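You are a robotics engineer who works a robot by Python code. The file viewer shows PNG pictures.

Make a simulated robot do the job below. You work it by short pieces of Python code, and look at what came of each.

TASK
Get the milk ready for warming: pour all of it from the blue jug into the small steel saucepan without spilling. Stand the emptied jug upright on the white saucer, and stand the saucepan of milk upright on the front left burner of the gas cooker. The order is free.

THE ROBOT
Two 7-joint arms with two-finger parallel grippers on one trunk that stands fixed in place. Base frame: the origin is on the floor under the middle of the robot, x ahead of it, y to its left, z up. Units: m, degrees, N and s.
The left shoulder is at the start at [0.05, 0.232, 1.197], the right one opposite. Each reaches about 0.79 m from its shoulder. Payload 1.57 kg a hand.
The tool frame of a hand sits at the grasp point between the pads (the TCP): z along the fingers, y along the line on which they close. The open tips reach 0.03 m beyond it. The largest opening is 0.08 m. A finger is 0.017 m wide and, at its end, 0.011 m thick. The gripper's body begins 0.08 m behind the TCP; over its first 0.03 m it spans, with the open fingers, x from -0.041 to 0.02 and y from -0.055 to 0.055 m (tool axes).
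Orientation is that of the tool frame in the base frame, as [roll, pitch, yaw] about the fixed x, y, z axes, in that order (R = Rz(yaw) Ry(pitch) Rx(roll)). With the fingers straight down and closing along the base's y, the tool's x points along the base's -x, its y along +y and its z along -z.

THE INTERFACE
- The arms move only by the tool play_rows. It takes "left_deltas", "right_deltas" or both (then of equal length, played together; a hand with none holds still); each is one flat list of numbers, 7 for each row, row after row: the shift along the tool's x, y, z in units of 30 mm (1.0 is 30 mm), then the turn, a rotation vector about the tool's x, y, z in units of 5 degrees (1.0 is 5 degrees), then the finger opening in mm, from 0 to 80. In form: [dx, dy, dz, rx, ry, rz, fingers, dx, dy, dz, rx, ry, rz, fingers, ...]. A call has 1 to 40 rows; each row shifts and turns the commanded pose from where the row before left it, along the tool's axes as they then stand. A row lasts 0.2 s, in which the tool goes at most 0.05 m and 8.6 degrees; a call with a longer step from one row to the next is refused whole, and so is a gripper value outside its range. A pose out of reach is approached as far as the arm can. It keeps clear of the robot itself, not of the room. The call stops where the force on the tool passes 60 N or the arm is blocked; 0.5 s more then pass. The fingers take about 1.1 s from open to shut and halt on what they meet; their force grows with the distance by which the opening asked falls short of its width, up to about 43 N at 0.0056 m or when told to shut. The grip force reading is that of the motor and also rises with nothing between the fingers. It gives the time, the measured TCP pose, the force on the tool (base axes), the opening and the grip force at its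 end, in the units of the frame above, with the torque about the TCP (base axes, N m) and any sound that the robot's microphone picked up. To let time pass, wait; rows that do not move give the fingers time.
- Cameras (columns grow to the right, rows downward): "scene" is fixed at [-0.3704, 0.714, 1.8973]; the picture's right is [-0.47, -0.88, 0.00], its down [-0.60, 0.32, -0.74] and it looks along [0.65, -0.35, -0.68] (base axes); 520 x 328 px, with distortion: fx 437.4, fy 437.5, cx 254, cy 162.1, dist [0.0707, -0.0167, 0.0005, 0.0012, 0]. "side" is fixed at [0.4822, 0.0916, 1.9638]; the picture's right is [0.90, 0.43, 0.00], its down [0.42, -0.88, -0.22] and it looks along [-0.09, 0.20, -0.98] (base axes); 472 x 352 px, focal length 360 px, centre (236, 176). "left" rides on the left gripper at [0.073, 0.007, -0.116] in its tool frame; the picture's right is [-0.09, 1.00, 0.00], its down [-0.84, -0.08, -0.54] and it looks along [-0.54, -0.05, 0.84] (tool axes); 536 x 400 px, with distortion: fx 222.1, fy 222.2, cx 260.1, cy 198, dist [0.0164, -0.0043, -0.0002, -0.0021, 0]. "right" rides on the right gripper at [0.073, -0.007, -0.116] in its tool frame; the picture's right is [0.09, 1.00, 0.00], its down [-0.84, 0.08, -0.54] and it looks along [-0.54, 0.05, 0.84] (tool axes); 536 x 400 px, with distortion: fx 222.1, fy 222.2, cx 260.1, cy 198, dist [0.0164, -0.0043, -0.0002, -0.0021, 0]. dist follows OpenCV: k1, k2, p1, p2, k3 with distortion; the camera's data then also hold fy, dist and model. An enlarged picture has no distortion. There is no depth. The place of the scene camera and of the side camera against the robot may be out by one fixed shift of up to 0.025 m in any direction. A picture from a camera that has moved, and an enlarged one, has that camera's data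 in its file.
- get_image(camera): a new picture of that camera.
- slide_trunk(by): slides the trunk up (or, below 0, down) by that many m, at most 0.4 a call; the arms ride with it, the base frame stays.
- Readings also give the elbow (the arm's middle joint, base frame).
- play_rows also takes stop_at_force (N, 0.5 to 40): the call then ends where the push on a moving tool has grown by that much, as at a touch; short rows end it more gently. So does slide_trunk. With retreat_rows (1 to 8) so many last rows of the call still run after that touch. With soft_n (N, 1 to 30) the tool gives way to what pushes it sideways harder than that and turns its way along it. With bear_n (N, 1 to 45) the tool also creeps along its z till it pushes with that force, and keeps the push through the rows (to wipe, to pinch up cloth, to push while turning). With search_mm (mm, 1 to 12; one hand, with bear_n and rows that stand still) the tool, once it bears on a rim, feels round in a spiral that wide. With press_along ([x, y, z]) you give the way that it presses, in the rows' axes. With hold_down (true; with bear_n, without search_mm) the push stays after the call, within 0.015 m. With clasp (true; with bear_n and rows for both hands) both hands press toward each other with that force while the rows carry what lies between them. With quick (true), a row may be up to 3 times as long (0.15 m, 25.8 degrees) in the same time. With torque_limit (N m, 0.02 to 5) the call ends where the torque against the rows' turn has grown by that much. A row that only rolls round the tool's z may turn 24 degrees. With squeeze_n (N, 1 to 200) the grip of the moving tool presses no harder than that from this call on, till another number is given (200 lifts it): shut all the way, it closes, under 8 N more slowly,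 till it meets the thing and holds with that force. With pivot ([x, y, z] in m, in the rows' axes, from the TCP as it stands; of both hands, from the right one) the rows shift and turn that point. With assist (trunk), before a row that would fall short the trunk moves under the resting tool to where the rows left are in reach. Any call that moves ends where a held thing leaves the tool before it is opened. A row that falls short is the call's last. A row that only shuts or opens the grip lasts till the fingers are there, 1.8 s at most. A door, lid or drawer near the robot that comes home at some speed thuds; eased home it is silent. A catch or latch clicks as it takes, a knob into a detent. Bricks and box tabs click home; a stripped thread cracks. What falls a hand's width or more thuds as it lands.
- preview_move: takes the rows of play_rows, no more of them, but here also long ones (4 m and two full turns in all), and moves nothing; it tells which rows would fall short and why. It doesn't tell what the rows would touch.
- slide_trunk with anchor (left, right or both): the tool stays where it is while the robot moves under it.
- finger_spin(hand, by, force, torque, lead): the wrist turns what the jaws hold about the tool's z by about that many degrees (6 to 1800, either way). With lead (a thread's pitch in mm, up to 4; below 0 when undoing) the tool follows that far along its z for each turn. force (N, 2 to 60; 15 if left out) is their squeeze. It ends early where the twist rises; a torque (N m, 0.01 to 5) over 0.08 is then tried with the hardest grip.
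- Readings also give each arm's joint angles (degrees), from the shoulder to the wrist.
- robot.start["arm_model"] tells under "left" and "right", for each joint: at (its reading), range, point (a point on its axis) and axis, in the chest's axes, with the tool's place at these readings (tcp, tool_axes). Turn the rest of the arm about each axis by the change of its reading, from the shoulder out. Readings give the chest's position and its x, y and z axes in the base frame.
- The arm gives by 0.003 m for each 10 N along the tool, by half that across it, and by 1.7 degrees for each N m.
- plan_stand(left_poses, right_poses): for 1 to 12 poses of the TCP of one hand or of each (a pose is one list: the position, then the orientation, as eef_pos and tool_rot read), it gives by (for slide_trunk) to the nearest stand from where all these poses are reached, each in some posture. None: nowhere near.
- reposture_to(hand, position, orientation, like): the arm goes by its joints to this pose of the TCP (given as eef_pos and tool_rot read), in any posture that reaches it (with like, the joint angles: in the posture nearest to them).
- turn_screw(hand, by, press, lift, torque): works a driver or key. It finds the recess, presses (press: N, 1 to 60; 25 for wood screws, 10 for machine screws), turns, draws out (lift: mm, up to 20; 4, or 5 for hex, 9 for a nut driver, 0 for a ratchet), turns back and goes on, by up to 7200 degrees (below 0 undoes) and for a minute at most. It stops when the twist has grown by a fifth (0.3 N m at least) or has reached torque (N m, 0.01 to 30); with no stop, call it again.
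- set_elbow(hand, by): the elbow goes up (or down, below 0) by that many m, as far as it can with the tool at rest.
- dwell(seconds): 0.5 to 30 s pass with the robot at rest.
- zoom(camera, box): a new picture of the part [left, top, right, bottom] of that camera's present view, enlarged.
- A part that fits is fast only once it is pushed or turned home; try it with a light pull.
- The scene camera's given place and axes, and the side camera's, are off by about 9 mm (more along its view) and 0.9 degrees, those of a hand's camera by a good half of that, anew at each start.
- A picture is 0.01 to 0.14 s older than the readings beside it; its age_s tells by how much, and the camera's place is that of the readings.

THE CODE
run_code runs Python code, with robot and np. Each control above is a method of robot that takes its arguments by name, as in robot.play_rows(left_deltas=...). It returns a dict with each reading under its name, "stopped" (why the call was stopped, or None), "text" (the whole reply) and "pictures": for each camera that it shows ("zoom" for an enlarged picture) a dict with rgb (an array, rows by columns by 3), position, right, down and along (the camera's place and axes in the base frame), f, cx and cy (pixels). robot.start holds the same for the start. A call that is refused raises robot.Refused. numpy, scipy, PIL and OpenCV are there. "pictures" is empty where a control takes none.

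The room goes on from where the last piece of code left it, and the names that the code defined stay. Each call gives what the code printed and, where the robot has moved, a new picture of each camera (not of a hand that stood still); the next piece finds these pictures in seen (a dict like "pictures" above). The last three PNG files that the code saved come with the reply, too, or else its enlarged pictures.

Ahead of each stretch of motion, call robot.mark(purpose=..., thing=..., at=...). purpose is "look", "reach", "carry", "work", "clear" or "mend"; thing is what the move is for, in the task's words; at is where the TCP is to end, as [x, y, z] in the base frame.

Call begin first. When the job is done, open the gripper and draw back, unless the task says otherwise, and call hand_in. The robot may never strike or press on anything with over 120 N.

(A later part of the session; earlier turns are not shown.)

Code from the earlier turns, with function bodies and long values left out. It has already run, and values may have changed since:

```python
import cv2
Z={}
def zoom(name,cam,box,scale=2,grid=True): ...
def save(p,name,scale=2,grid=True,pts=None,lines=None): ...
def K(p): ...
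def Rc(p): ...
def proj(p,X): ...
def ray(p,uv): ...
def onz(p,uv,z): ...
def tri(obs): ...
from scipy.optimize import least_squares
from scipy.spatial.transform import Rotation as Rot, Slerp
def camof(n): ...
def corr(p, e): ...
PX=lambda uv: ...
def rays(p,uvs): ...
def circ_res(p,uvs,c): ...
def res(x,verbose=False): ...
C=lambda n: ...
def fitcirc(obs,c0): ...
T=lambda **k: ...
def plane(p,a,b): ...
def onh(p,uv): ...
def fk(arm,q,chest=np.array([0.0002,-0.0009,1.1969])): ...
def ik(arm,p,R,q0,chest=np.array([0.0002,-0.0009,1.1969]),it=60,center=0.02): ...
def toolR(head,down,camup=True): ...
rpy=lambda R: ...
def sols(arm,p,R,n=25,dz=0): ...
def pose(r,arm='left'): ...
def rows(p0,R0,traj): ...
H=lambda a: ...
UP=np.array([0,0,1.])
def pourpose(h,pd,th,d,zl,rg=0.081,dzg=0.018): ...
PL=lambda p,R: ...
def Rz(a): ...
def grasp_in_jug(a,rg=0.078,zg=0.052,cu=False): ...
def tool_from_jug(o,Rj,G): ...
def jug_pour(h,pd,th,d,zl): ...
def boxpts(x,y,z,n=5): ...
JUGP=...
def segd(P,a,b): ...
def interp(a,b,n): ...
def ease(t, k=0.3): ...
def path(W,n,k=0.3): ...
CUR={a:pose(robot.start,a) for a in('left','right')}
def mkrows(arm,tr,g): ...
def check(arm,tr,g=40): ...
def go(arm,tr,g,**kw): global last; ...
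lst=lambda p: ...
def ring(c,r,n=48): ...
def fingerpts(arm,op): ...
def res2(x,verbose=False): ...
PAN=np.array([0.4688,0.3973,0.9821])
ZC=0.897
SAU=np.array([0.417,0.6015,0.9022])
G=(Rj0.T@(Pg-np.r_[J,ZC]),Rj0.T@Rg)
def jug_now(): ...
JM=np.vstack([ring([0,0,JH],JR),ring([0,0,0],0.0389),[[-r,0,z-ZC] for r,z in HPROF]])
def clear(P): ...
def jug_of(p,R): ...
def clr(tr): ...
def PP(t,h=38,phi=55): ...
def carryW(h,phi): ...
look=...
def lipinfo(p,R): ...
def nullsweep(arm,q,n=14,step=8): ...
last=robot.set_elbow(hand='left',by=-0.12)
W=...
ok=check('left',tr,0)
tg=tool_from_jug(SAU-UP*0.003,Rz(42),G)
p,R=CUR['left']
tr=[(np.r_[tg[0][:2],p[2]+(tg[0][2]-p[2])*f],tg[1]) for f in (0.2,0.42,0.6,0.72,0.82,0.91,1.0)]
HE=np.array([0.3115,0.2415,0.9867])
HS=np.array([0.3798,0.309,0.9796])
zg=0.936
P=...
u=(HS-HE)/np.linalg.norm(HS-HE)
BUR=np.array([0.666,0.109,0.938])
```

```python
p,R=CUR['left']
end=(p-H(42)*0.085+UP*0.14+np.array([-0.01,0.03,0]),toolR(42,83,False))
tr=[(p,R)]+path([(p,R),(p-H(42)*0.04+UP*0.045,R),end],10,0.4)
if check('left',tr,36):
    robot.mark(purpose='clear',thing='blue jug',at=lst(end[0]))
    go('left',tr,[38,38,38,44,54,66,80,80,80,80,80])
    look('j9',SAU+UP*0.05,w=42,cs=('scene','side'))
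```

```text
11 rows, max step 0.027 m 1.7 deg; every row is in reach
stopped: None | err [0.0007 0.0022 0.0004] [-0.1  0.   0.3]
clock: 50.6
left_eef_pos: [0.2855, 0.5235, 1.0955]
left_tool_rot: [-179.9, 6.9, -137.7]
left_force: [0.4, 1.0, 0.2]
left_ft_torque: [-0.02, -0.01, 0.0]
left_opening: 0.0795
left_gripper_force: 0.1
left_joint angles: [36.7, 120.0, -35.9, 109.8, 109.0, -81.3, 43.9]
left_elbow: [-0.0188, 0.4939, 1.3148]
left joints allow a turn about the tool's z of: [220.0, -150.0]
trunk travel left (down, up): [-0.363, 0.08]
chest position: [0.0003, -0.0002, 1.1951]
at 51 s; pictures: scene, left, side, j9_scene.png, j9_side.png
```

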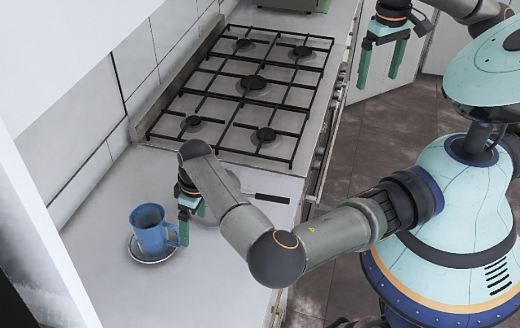

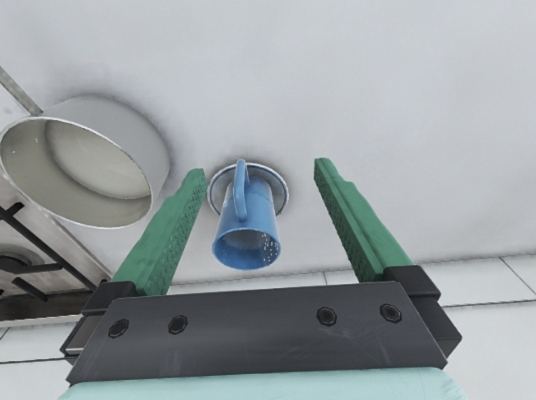

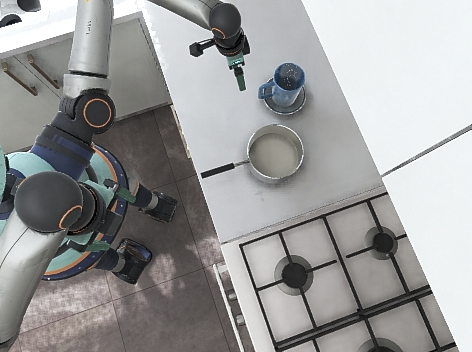

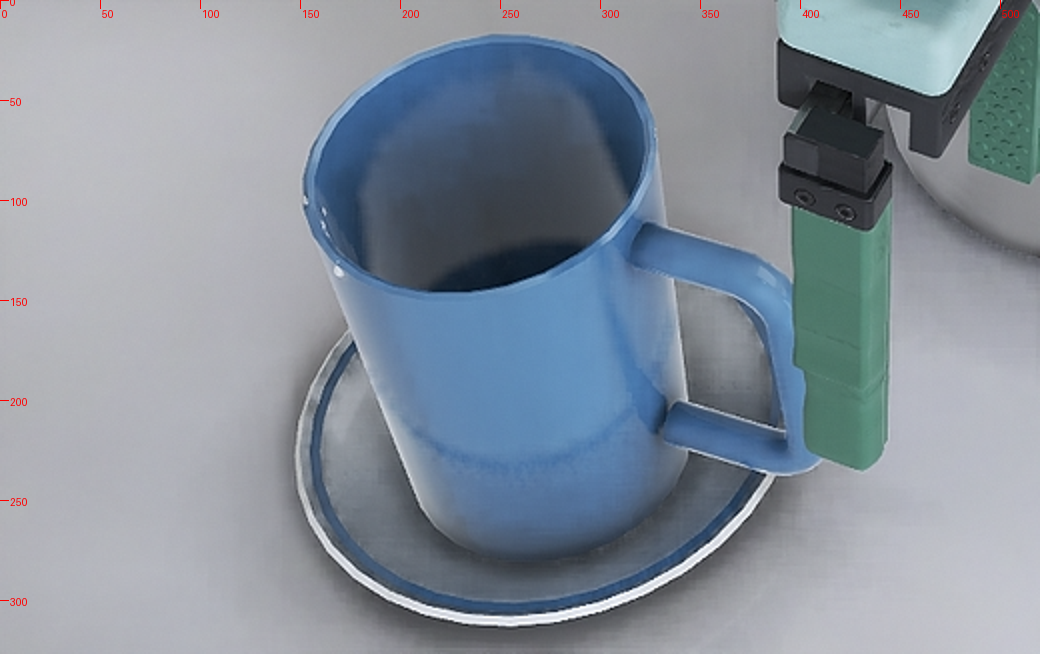

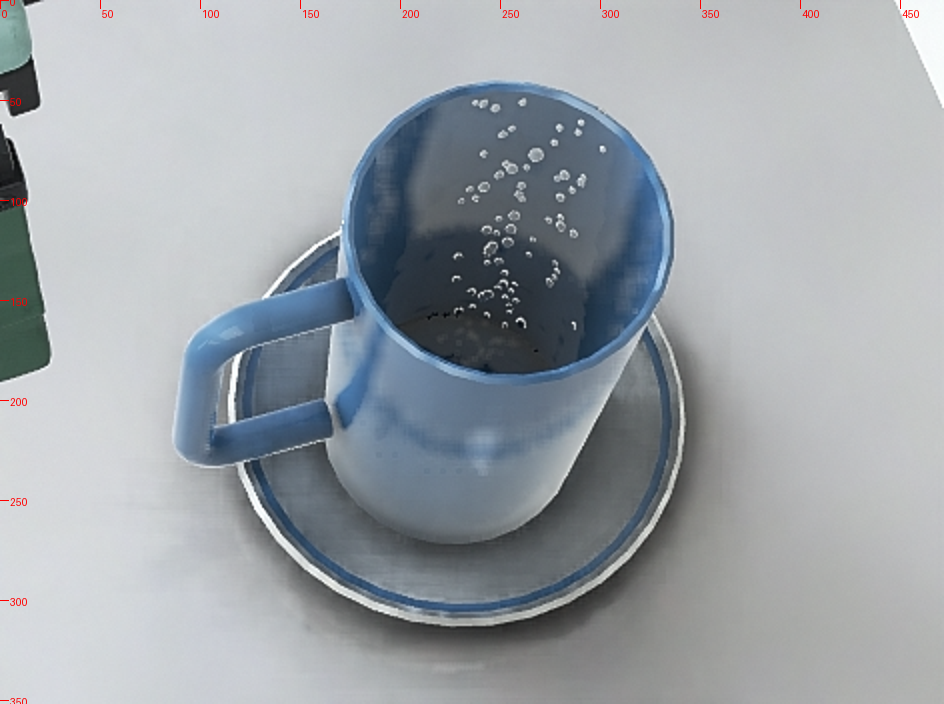

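```python
CUR['right']=pose(last,'right');qR=np.array(last['right_joint angles'])
Rp=toolR(44.7,5);gp=HS-u*0.031
prep=(gp+UP*0.045,Rp)
mid=interp(CUR['right'],prep,10)
W=[CUR['right'],(mid[6][0]+np.array([0.02,0.02,0.015]),mid[7][1]),prep]
trR=path(W,27,0.25);check('right',trR+[(gp,Rp),(gp+UP*0.07,Rp),(BUR-H(45)*0.155+UP*0.12,Rp),(BUR-H(45)*0.155+UP*0.085,Rp)])
q=qR.copy()
for i,(p,R) in enumerate(trR+[(gp,Rp)]):
    q,e,m=ik('right',p,R,q,center=0.05,it=40)
    if i%3==0: print(i,q.round(),round(e,4),round(m),fk('right',q)[2][[3,5]].round(2).tolist())
look('drop',np.array([0.47,0.265,0.897]),w=22,cs=('side',))
look('pp',PAN,w=75,cs=('side',),pts=np.vstack([HE,HS,ring(PAN,0.0803)]))
```

```text
31 rows, max step 0.350 m 7.3 deg; every row is in reach
0 [ 143.   -3.  -83.   62.  -41.  114. -100.] 0.0 1 [[0.22, -0.2, 1.43], [0.28, 0.05, 1.56]]
3 [144.  -2. -86.  62. -37. 108. -97.] 0.0 7 [[0.22, -0.2, 1.43], [0.29, 0.04, 1.56]]
6 [140.   2. -88.  68. -34.  93. -84.] 0.0 22 [[0.24, -0.23, 1.42], [0.32, 0.03, 1.53]]
9 [135.   9. -91.  81. -36.  70. -68.] 0.0 32 [[0.26, -0.26, 1.41], [0.33, 0.01, 1.48]]
12 [133.  12. -97.  97. -43.  41. -48.] 0.0 35 [[0.27, -0.28, 1.39], [0.33, 0.0, 1.4]]
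15 [ 145.    3. -118.  108.  -50.    0.  -18.] 0.0 25 [[0.23, -0.23, 1.43], [0.3, 0.02, 1.31]]
18 [ 153.  -21. -130.  112.  -15.  -36.  -19.] 0.0 2 [[0.18, -0.11, 1.43], [0.27, 0.05, 1.21]]
21 [ 115.  -22. -121.  104.    4.  -62.  -54.] 0.0 1 [[0.3, -0.1, 1.3], [0.23, 0.1, 1.11]]
24 [  86.  -23. -116.   93.   -8.  -72.  -67.] 0.0002 0 [[0.31, -0.1, 1.17], [0.21, 0.14, 1.05]]
27 [  72.  -22. -117.   86.  -19.  -69.  -70.] 0.0 1 [[0.3, -0.11, 1.11], [0.21, 0.14, 1.0]]
at 51 s; pictures: scene, side, drop_side.png, pp_side.png
```

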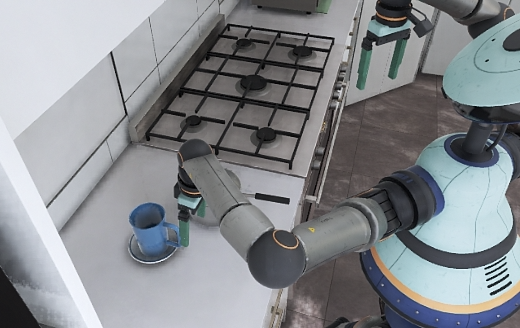

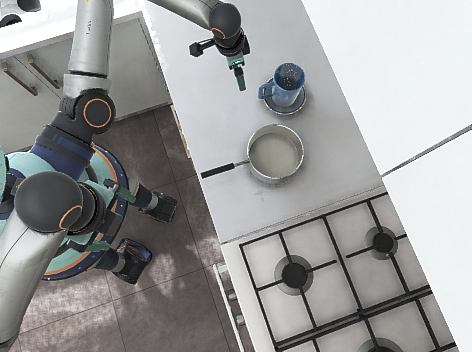

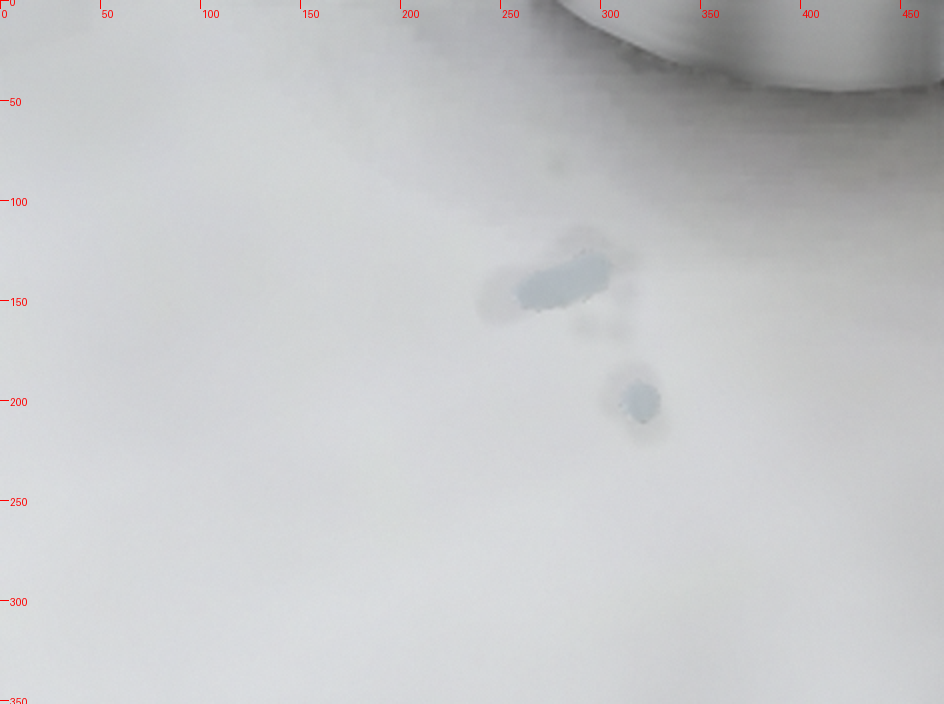

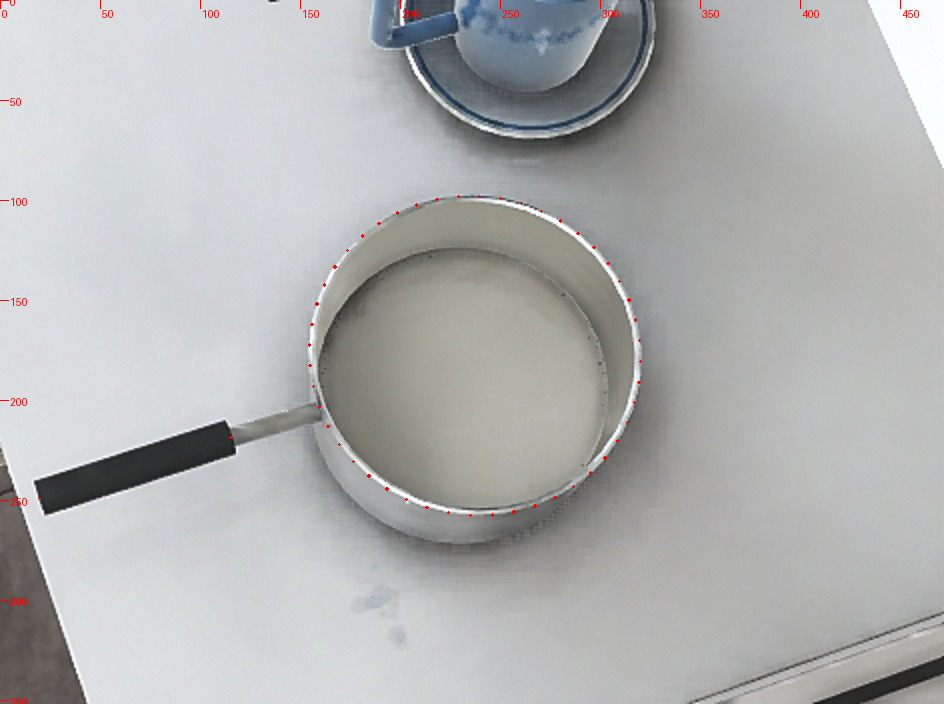

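```python
prep=(gp+UP*0.052,Rp)
mid=interp(CUR['right'],prep,10)
trR=path([CUR['right'],(mid[6][0]+np.array([0.035,0.005,0.0]),mid[7][1]),prep],27,0.25)
if check('right',trR):
    robot.mark(purpose='reach',thing='saucepan',at=lst(gp))
    go('right',trR,np.clip(80-5*(np.arange(27)-10),45,80))
```

```text
27 rows, max step 0.027 m 7.3 deg; every row is in reach
stopped: None | err [-0.     -0.001   0.0019] [-0.1  0.   0.2]
clock: 58.1
right_eef_pos: [0.3578, 0.2863, 1.0358]
right_tool_rot: [179.1, -84.9, 45.8]
right_force: [-0.2, -0.2, -0.4]
right_ft_torque: [0.0, 0.0, 0.0]
right_opening: 0.0451
right_gripper_force: 0.0
right_joint angles: [59.5, -15.3, -97.7, 92.9, -22.5, -65.1, -95.2]
right_elbow: [0.2906, -0.1358, 1.0509]
right joints allow a turn about the tool's z of: [30.0, -100.0]
trunk travel left (down, up): [-0.363, 0.08]
chest position: [0.0007, 0.001, 1.1954]
at 58 s; pictures: scene, right, side
```

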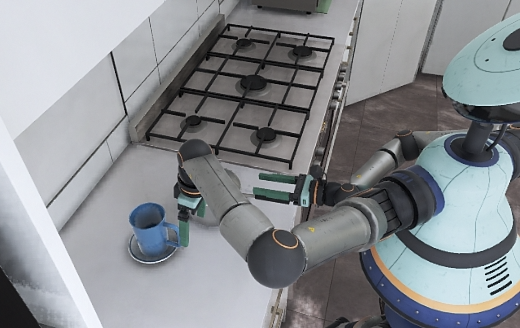

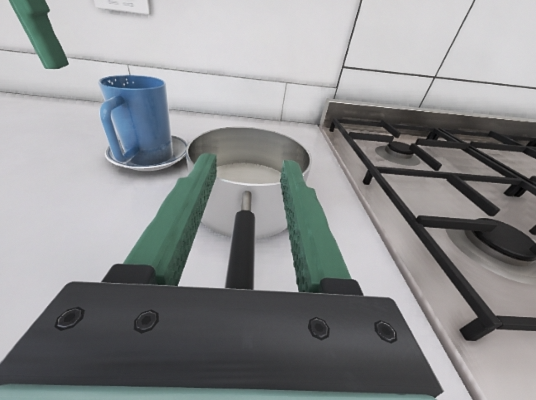

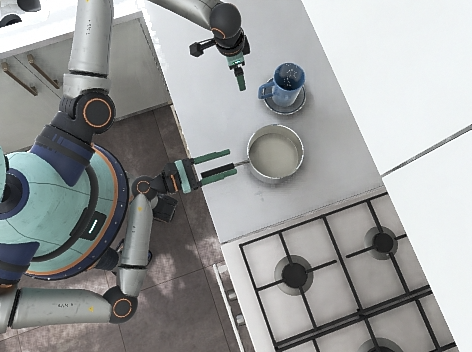

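```python
p,R=CUR['right']
body=np.array([[x,y,-0.08] for x in(0.02,-0.02) for y in(-0.045,0,0.045)])@R.T+p
mp=np.vstack([HE,HS,(HE+HS)/2,ring(PAN,0.0803),fingerpts('right',0.0451),body])
for n,box in (('k1_right',[160,115,340,300]),('k1_scene',[240,160,330,220]),('k1_side',[165,135,255,200])):
    zoom(n,camof(n),box); save(C(n),n,pts=mp)
```

```text
at 58 s; pictures: k1_right.png, k1_scene.png, k1_side.png
```

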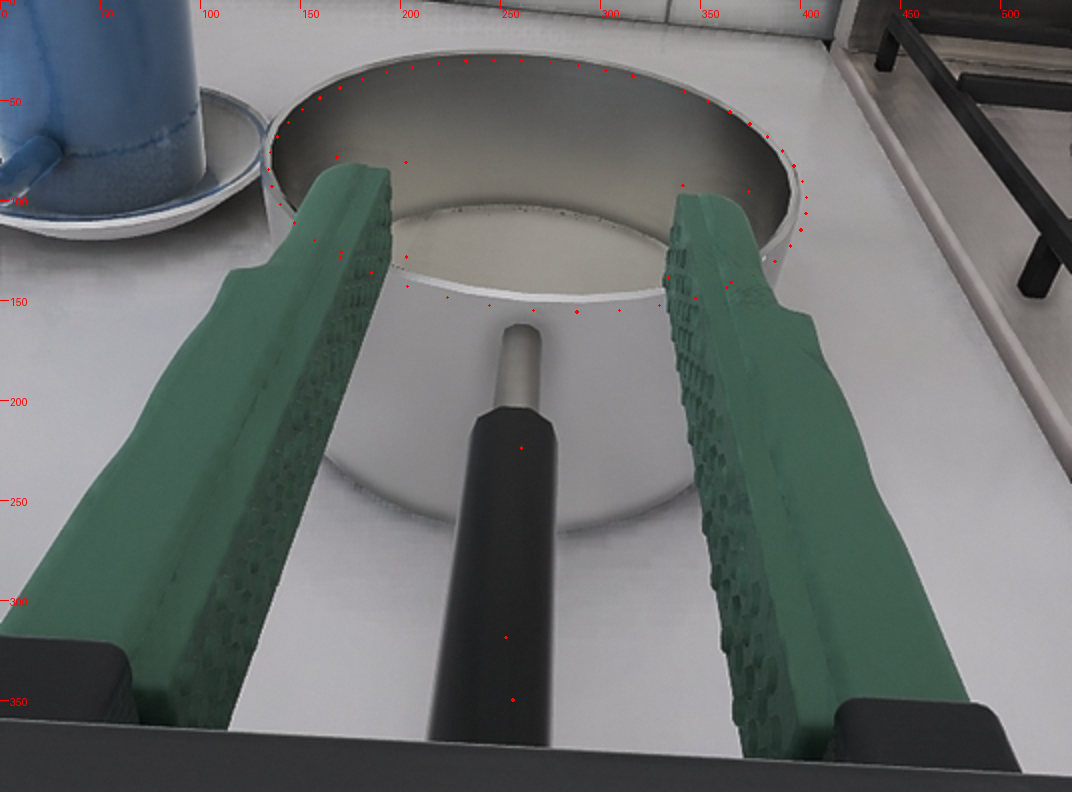

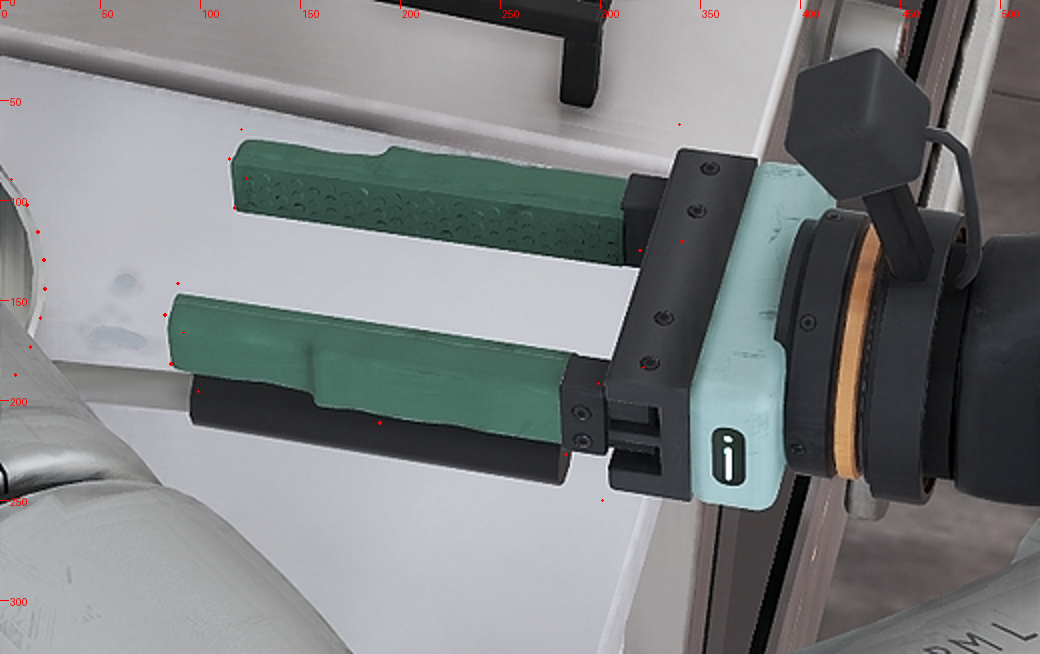

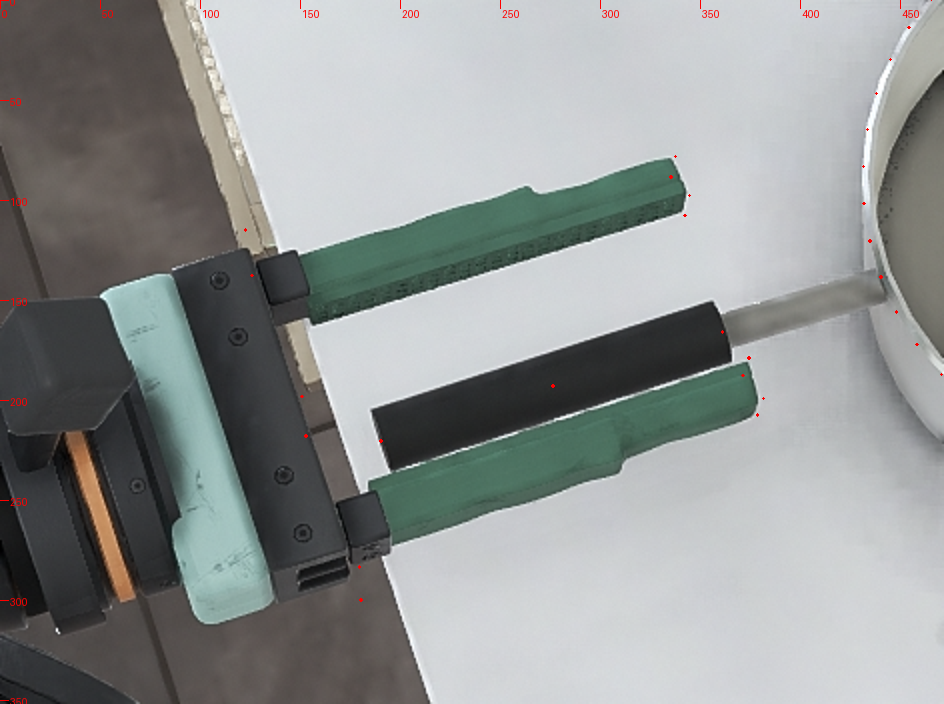

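```python
gp=HS-u*0.030+UP*0.0005;Rp=toolR(44.7,4.5)
tr=path([CUR['right'],(gp,Rp)],6,0.45)
if check('right',tr):
    go('right',tr,[45,42,38,38,38,38])
    mp=np.vstack([HE,HS,(HE+HS)/2,fingerpts('right',last['right_opening'])])
    for n,box in (('k2_right',[160,115,340,300]),('k2_scene',[240,170,320,225])):
        zoom(n,camof(n),box); save(C(n),n,pts=mp)
```

```text
6 rows, max step 0.016 m 0.2 deg; every row is in reach
stopped: None | err [-0.0004  0.0007 -0.0011] [ 0.   0.3 -0.2]
clock: 59.6
right_eef_pos: [0.3581, 0.2887, 0.9812]
right_tool_rot: [-176.9, -85.3, 41.4]
right_force: [0.2, -0.2, 0.0]
right_ft_torque: [0.02, 0.03, -0.02]
right_opening: 0.0383
right_gripper_force: 0.0
right_joint angles: [54.2, -15.3, -102.6, 86.1, -30.9, -61.6, -88.1]
right_elbow: [0.2743, -0.1353, 1.0293]
right joints allow a turn about the tool's z of: [10.0, -100.0]
trunk travel left (down, up): [-0.363, 0.08]
chest position: [0.0007, 0.001, 1.1953]
at 60 s; pictures: scene, right, side, k2_right.png, k2_scene.png
```

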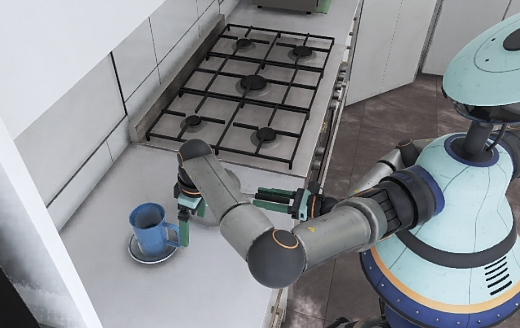

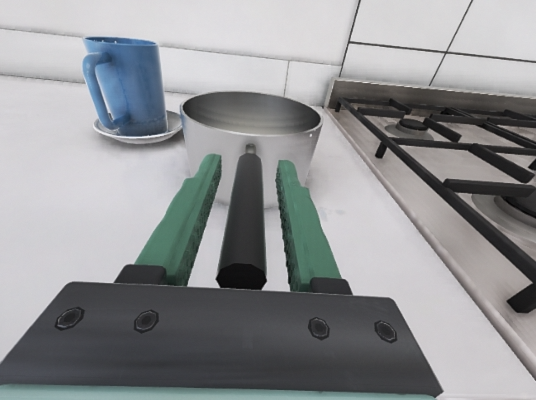

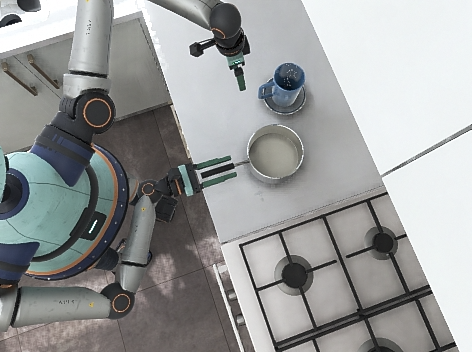

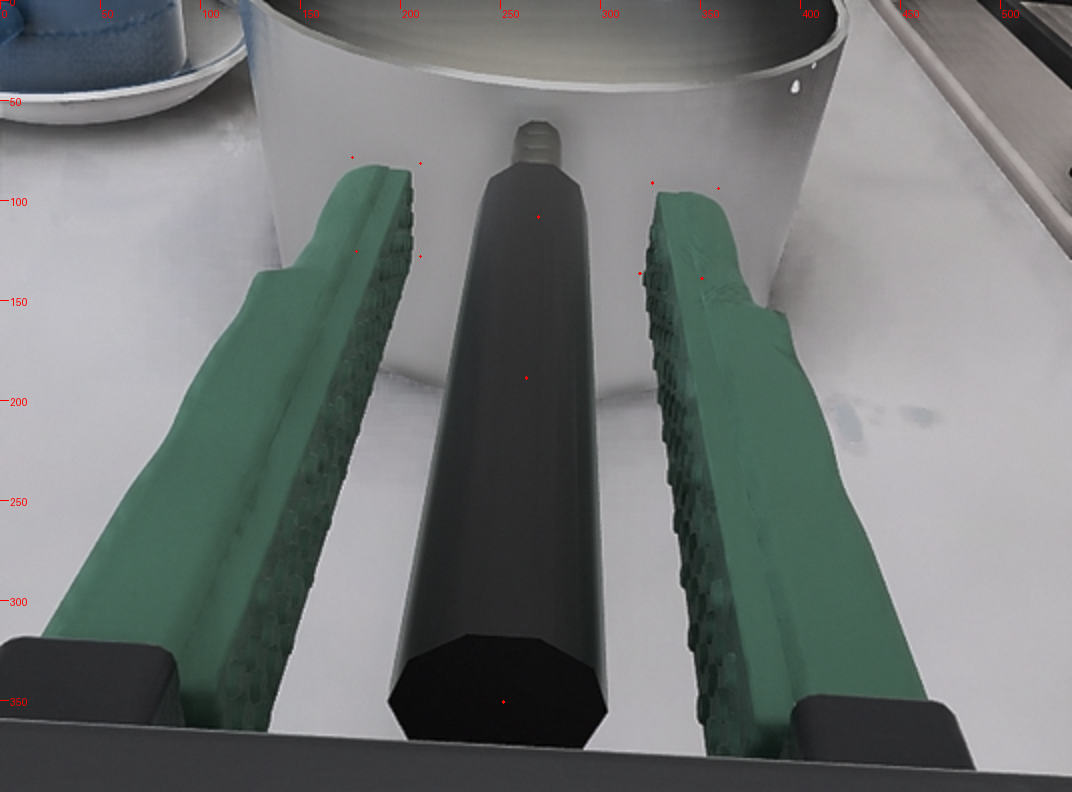

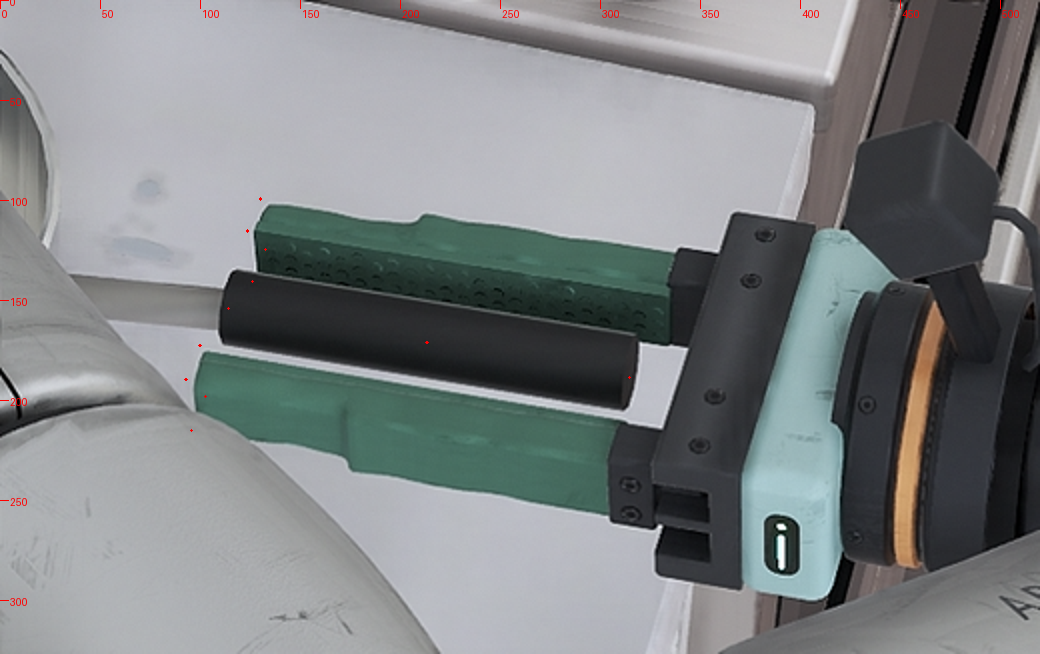

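```python
go('right',[CUR['right']],0)
Pg2,Rg2=CUR['right'];Rp0=Rz(44.7);PB=np.array([0.4687,0.3971,ZC])
G2=(Rp0.T@(Pg2-PB),Rp0.T@Rg2)
BUR=np.array([0.6655,0.109,0.937])
def pan_now():
    p,R=CUR['right'];Rj=R@G2[1].T;return p-Rj@G2[0],Rj
PM=np.vstack([ring([0,0,PAN[2]-ZC],0.0803),ring([0,0,0.002],0.0772),(HE-PB)@Rp0,(HS-PB)@Rp0])
if 0.012<last['right_opening']<0.024:
    robot.mark(purpose='carry',thing='saucepan of milk',at=lst(tool_from_jug(BUR,Rz(50),G2)[0]))
    tr=path([CUR['right'],(Pg2+UP*0.04,Rg2)],7,0.5)
    if check('right',tr,0): go('right',tr,0)
o,Rj=pan_now();print(o,rpy(Rj))
for n,box in (('k3_right',[150,75,350,300]),('k3_left',[0,80,200,250])):
    zoom(n,camof(n),box); save(C(n),n,pts=PM@Rj.T+o)
```

```text
stopped: None | err [-0.0003  0.0002 -0.0002] [ 0.1 -0.1  0.2]
clock: 60.4
right_eef_pos: [0.3578, 0.2889, 0.981]
right_tool_rot: [-176.7, -85.4, 41.4]
right_force: [-0.2, -0.3, 0.0]
right_mean force: [-0.04, 0.27, 0.04]
right_ft_torque: [-0.02, 0.02, 0.05]
right_opening: 0.0181
right_gripper_force: 42.6
right_joint angles: [54.2, -15.2, -102.6, 86.1, -31.0, -61.5, -88.0]
right_elbow: [0.2743, -0.1353, 1.0293]
right joints allow a turn about the tool's z of: [10.0, -100.0]
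trunk travel left (down, up): [-0.363, 0.08]
chest position: [0.0007, 0.0011, 1.1953]
7 rows, max step 0.011 m 0.0 deg; every row is in reach
stopped: None | err [ 0.0003 -0.0003  0.0007] [ 0.2 -0.2 -0.3]
clock: 63.4
right_eef_pos: [0.3581, 0.2886, 1.0217]
right_tool_rot: [-176.4, -85.7, 40.8]
right_force: [0.0, -0.2, -8.6]
right_ft_torque: [-0.75, 0.75, 0.01]
right_opening: 0.0181
right_gripper_force: 42.7
right_joint angles: [57.4, -15.6, -98.9, 90.9, -26.0, -64.5, -93.2]
right_elbow: [0.2827, -0.1336, 1.0433]
right joints allow a turn about the tool's z of: [20.0, -100.0]
trunk travel left (down, up): [-0.363, 0.08]
chest position: [0.0009, 0.0005, 1.1952]
[0.4699 0.3965 0.9385] [ 0.0052 -0.3009 44.3991]
at 63 s; pictures: scene, right, side, k3_right.png, k3_left.png
```

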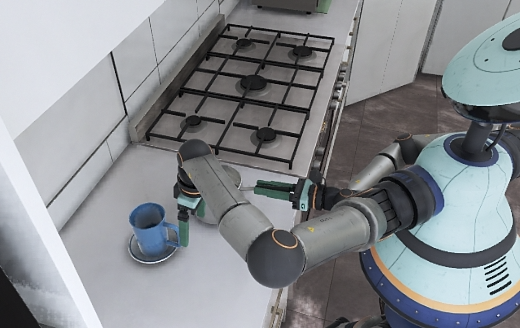

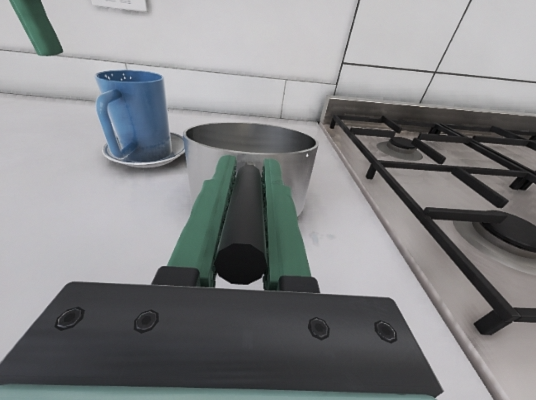

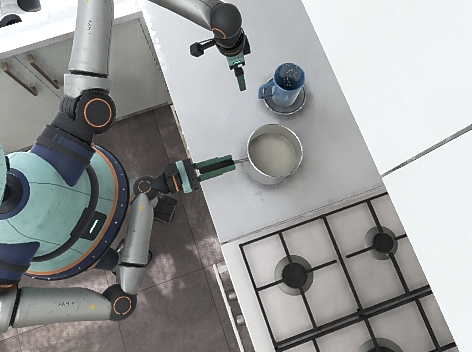

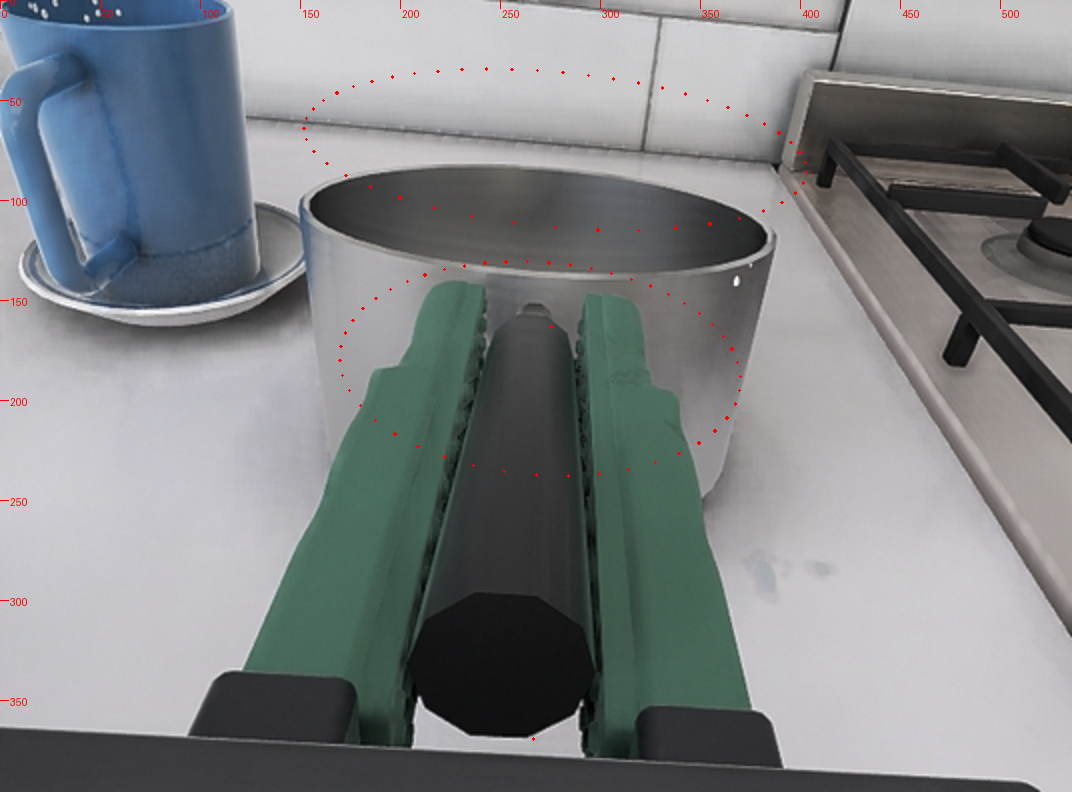

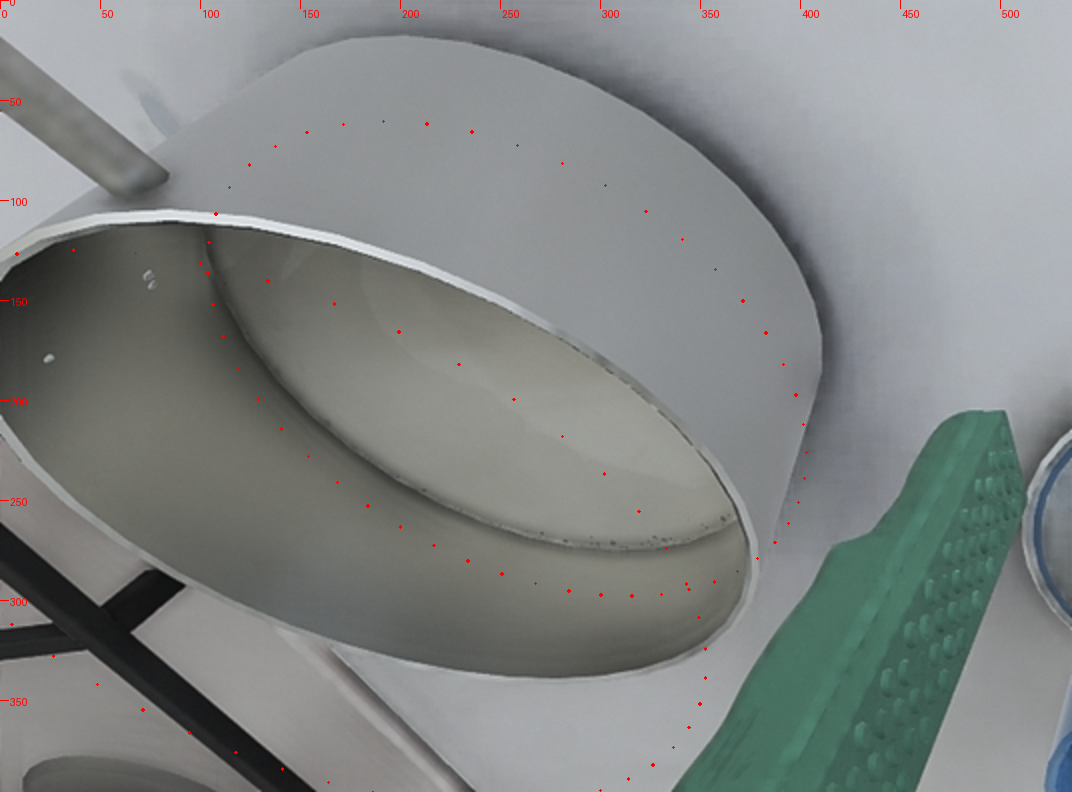

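```python
def rimfit(obs,x0,r=0.0803):
    def f(x):
        n=np.array([x[3],x[4],1.]);n/=np.linalg.norm(n);out=[]
        for k,uv in obs.items():
            c=C(k);d=rays(c,uv);t=((x[:3]-c['position'])@n)/(d@n);X=c['position']+d*t[:,None]
            out+=list((np.linalg.norm(X-x[:3],axis=1)-r)*np.abs(d@n)/np.linalg.norm(d,axis=1))
        return np.array(out)
    s_=least_squares(f,x0);n=np.array([s_.x[3],s_.x[4],1.]);n/=np.linalg.norm(n);return s_.x[:3],n,np.sqrt(np.mean(s_.fun**2))
c,n,e=rimfit({'k3_right':[(300,208),(325,185),(400,168),(500,164),(600,173),(690,192),(755,218),(777,241),(750,264),(680,277),(560,277),(430,264),(340,238)],
'k3_left':[(0,258),(60,224),(160,208),(280,220),(400,252),(520,306),(630,378),(710,455),(755,530),(755,595),(710,648),(640,673),(540,681),(420,667),(280,625),(150,562),(50,490)]},[.47,.4,1.0,0.1,0.1])
tilt=np.degrees(np.arccos(n[2]));b=c-n*0.085
print(c,n,e,'tilt',tilt,'base',b,'lowest',b[2]-0.077*np.sin(np.radians(tilt)))
look('k3',PAN+np.array([-0.06,-0.06,0]),w=70,cs=('side',));zoom('k3_scene','scene',[225,160,315,220])
```

```text
[0.4632 0.3965 0.9982] [0.1226 0.1084 0.9865] 0.0007636622326850178 tilt 9.41813570013612 base [0.4528 0.3873 0.9144] lowest 0.9017759877490903
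at 63 s; pictures: k3_side.png, k3_scene.png
```

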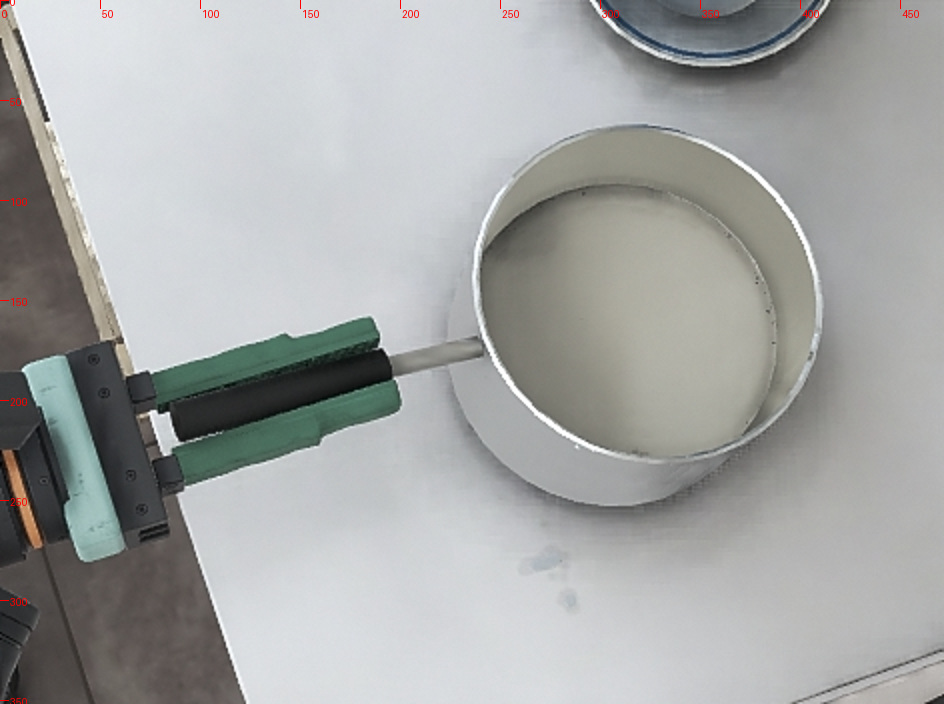

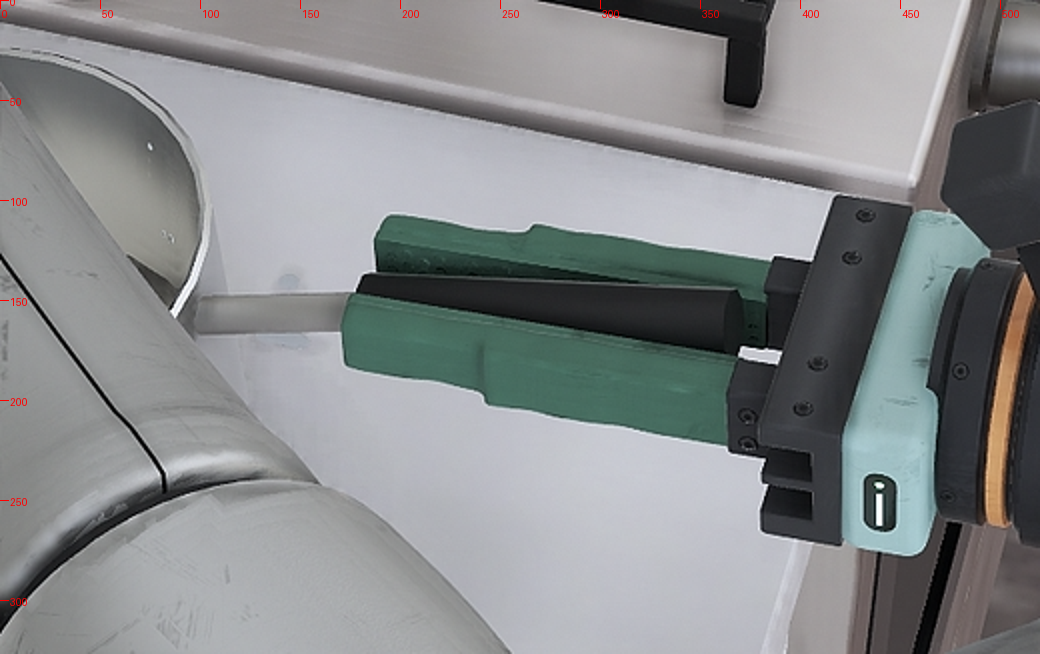

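```python
last=robot.dwell(seconds=1.0);print('\n'.join(l for l in last['text'].split('\n') if not l.startswith('left')))
a=Z['k3_right']['rgb'];b_=zoom('k4_right','right',[150,75,350,300])['rgb']
fl=cv2.calcOpticalFlowFarneback(cv2.cvtColor(a,cv2.COLOR_RGB2GRAY),cv2.cvtColor(b_,cv2.COLOR_RGB2GRAY),None,0.5,3,21,3,5,1.2,0)
print('rim flow',fl[80:88,230:280].mean((0,1)),'end',fl[295:301,240:270].mean((0,1)))
c,n,e=rimfit({'k3_right':[(300,208),(325,185),(400,168),(500,164),(600,173),(690,192),(755,218),(777,241),(750,264),(680,277),(560,277),(430,264),(340,238)],
'k3_left':[(0,258),(60,224),(160,208),(280,220),(400,252),(520,306),(630,378),(710,455),(755,530),(755,595),(710,648),(640,673),(540,681),(420,667),(280,625),(150,562),(50,490)],
'k3_side':[(473,285),(490,210),(540,153),(640,124),(730,145),(795,205),(823,295),(800,385),(740,442),(660,462),(570,445),(500,380)]},[.47,.4,1.0,0.1,0.1])
tilt=np.degrees(np.arccos(n[2]));b=c-n*0.085
print(c,n,e,'tilt',tilt,'base',b,'lowest',b[2]-0.077*np.sin(np.radians(tilt)))
zoom('k4_left','left',[110,95,200,200]);
```

```text
clock: 64.4
right_eef_pos: [0.3581, 0.2886, 1.0221]
right_tool_rot: [-176.1, -86.4, 40.6]
right_force: [0.0, 0.4, -8.1]
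right_mean force: [0.43, 0.12, -8.46]
right_ft_torque: [-0.58, 0.52, -0.02]
right_opening: 0.0181
right_gripper_force: 42.9
right_joint angles: [57.2, -15.6, -99.1, 90.7, -26.9, -64.3, -92.7]
right_elbow: [0.2846, -0.1316, 1.0397]
trunk travel left (down, up): [-0.363, 0.08]
chest position: [0.0008, 0.0004, 1.1952]
chest axes: [[1.0, 0.0, -0.0006], [0.0, 1.0, -0.0005], [0.0006, 0.0005, 1.0]]
rim flow [1.5293 4.1425] end [ 0.1081 -1.3103]
[0.4663 0.3958 0.9965] [0.1145 0.1032 0.988 ] 0.0011310022695284272 tilt 8.869150644915488 base [0.4566 0.3871 0.9125] lowest 0.9006327175391197
at 64 s; pictures: scene, side, k4_right.png, k4_left.png
```

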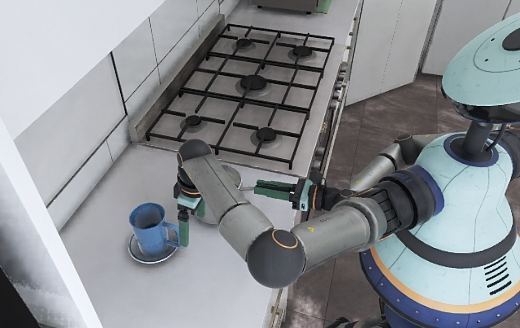

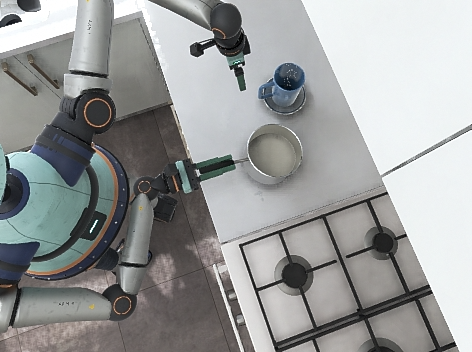

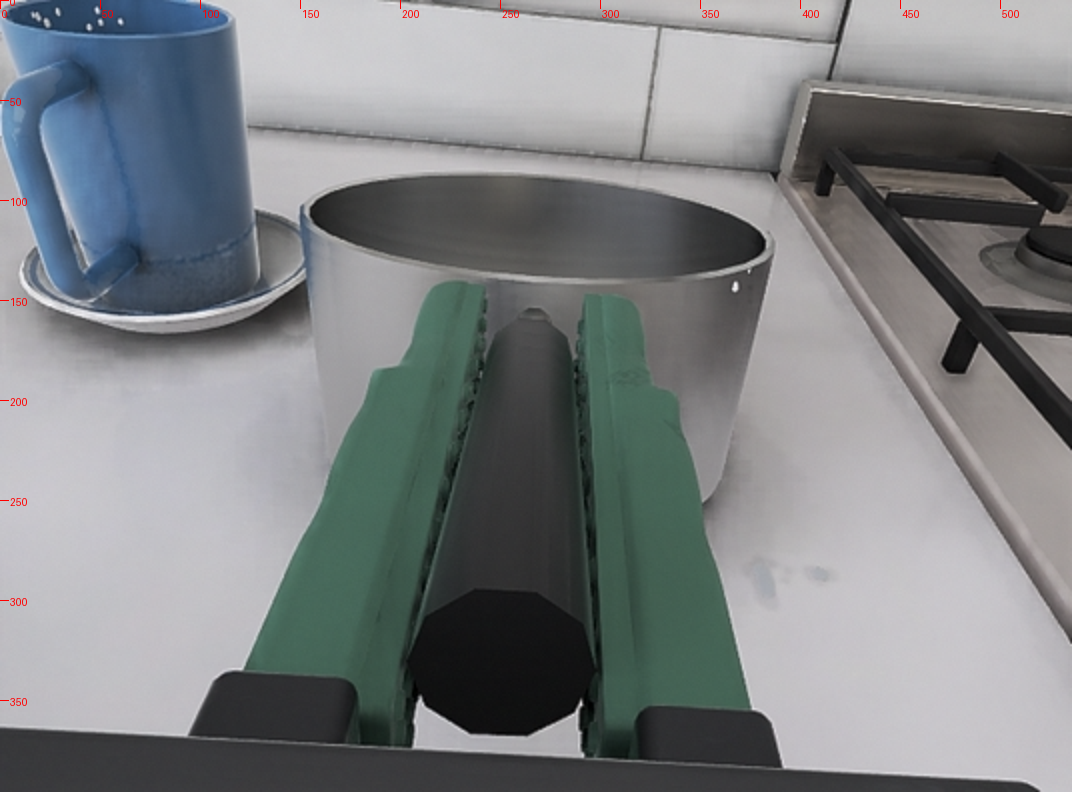

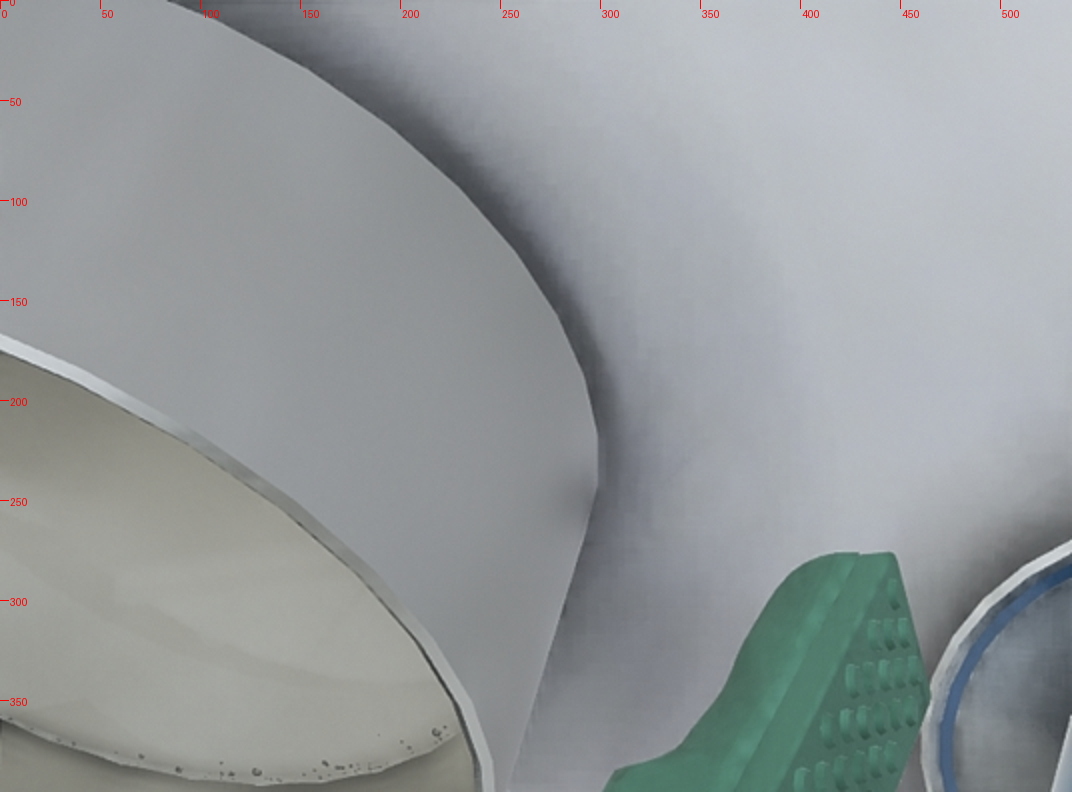

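```python
CUR['right']=pose(last,'right')
roll=lambda R,a:R@Rot.from_euler('z',a,degrees=True).as_matrix()
down=(Pg2+UP*0.001,Rg2)
Rv=roll(Rg2,-90)
G3=(Rp0.T@(gp-PB),Rp0.T@Rv)
for hb in (30,45,55,65,75):
    print(hb,end=' ')
    check('right',[down]+[(gp,roll(Rg2,a)) for a in(-22,-45,-68,-90)]+[(gp+UP*0.04,Rv),tool_from_jug(PB+np.array([0.02,-0.04,0.085]),Rz(45),G3),tool_from_jug(BUR+UP*0.04,Rz(hb),G3),tool_from_jug(BUR,Rz(hb),G3),tool_from_jug(BUR-H(hb)*0.12+UP*0.01,Rz(hb),G3)])
```

```text
30 10 rows, max step 0.264 m 23.0 deg; every row is in reach
45 10 rows, max step 0.305 m 23.0 deg; every row is in reach
55 10 rows, max step 0.331 m 23.0 deg; every row is in reach
65 10 rows, max step 0.356 m 23.0 deg; every row is in reach
75 10 rows, max step 0.379 m 30.0 deg; every row is in reach
at 64 s; pictures: scene, side
```

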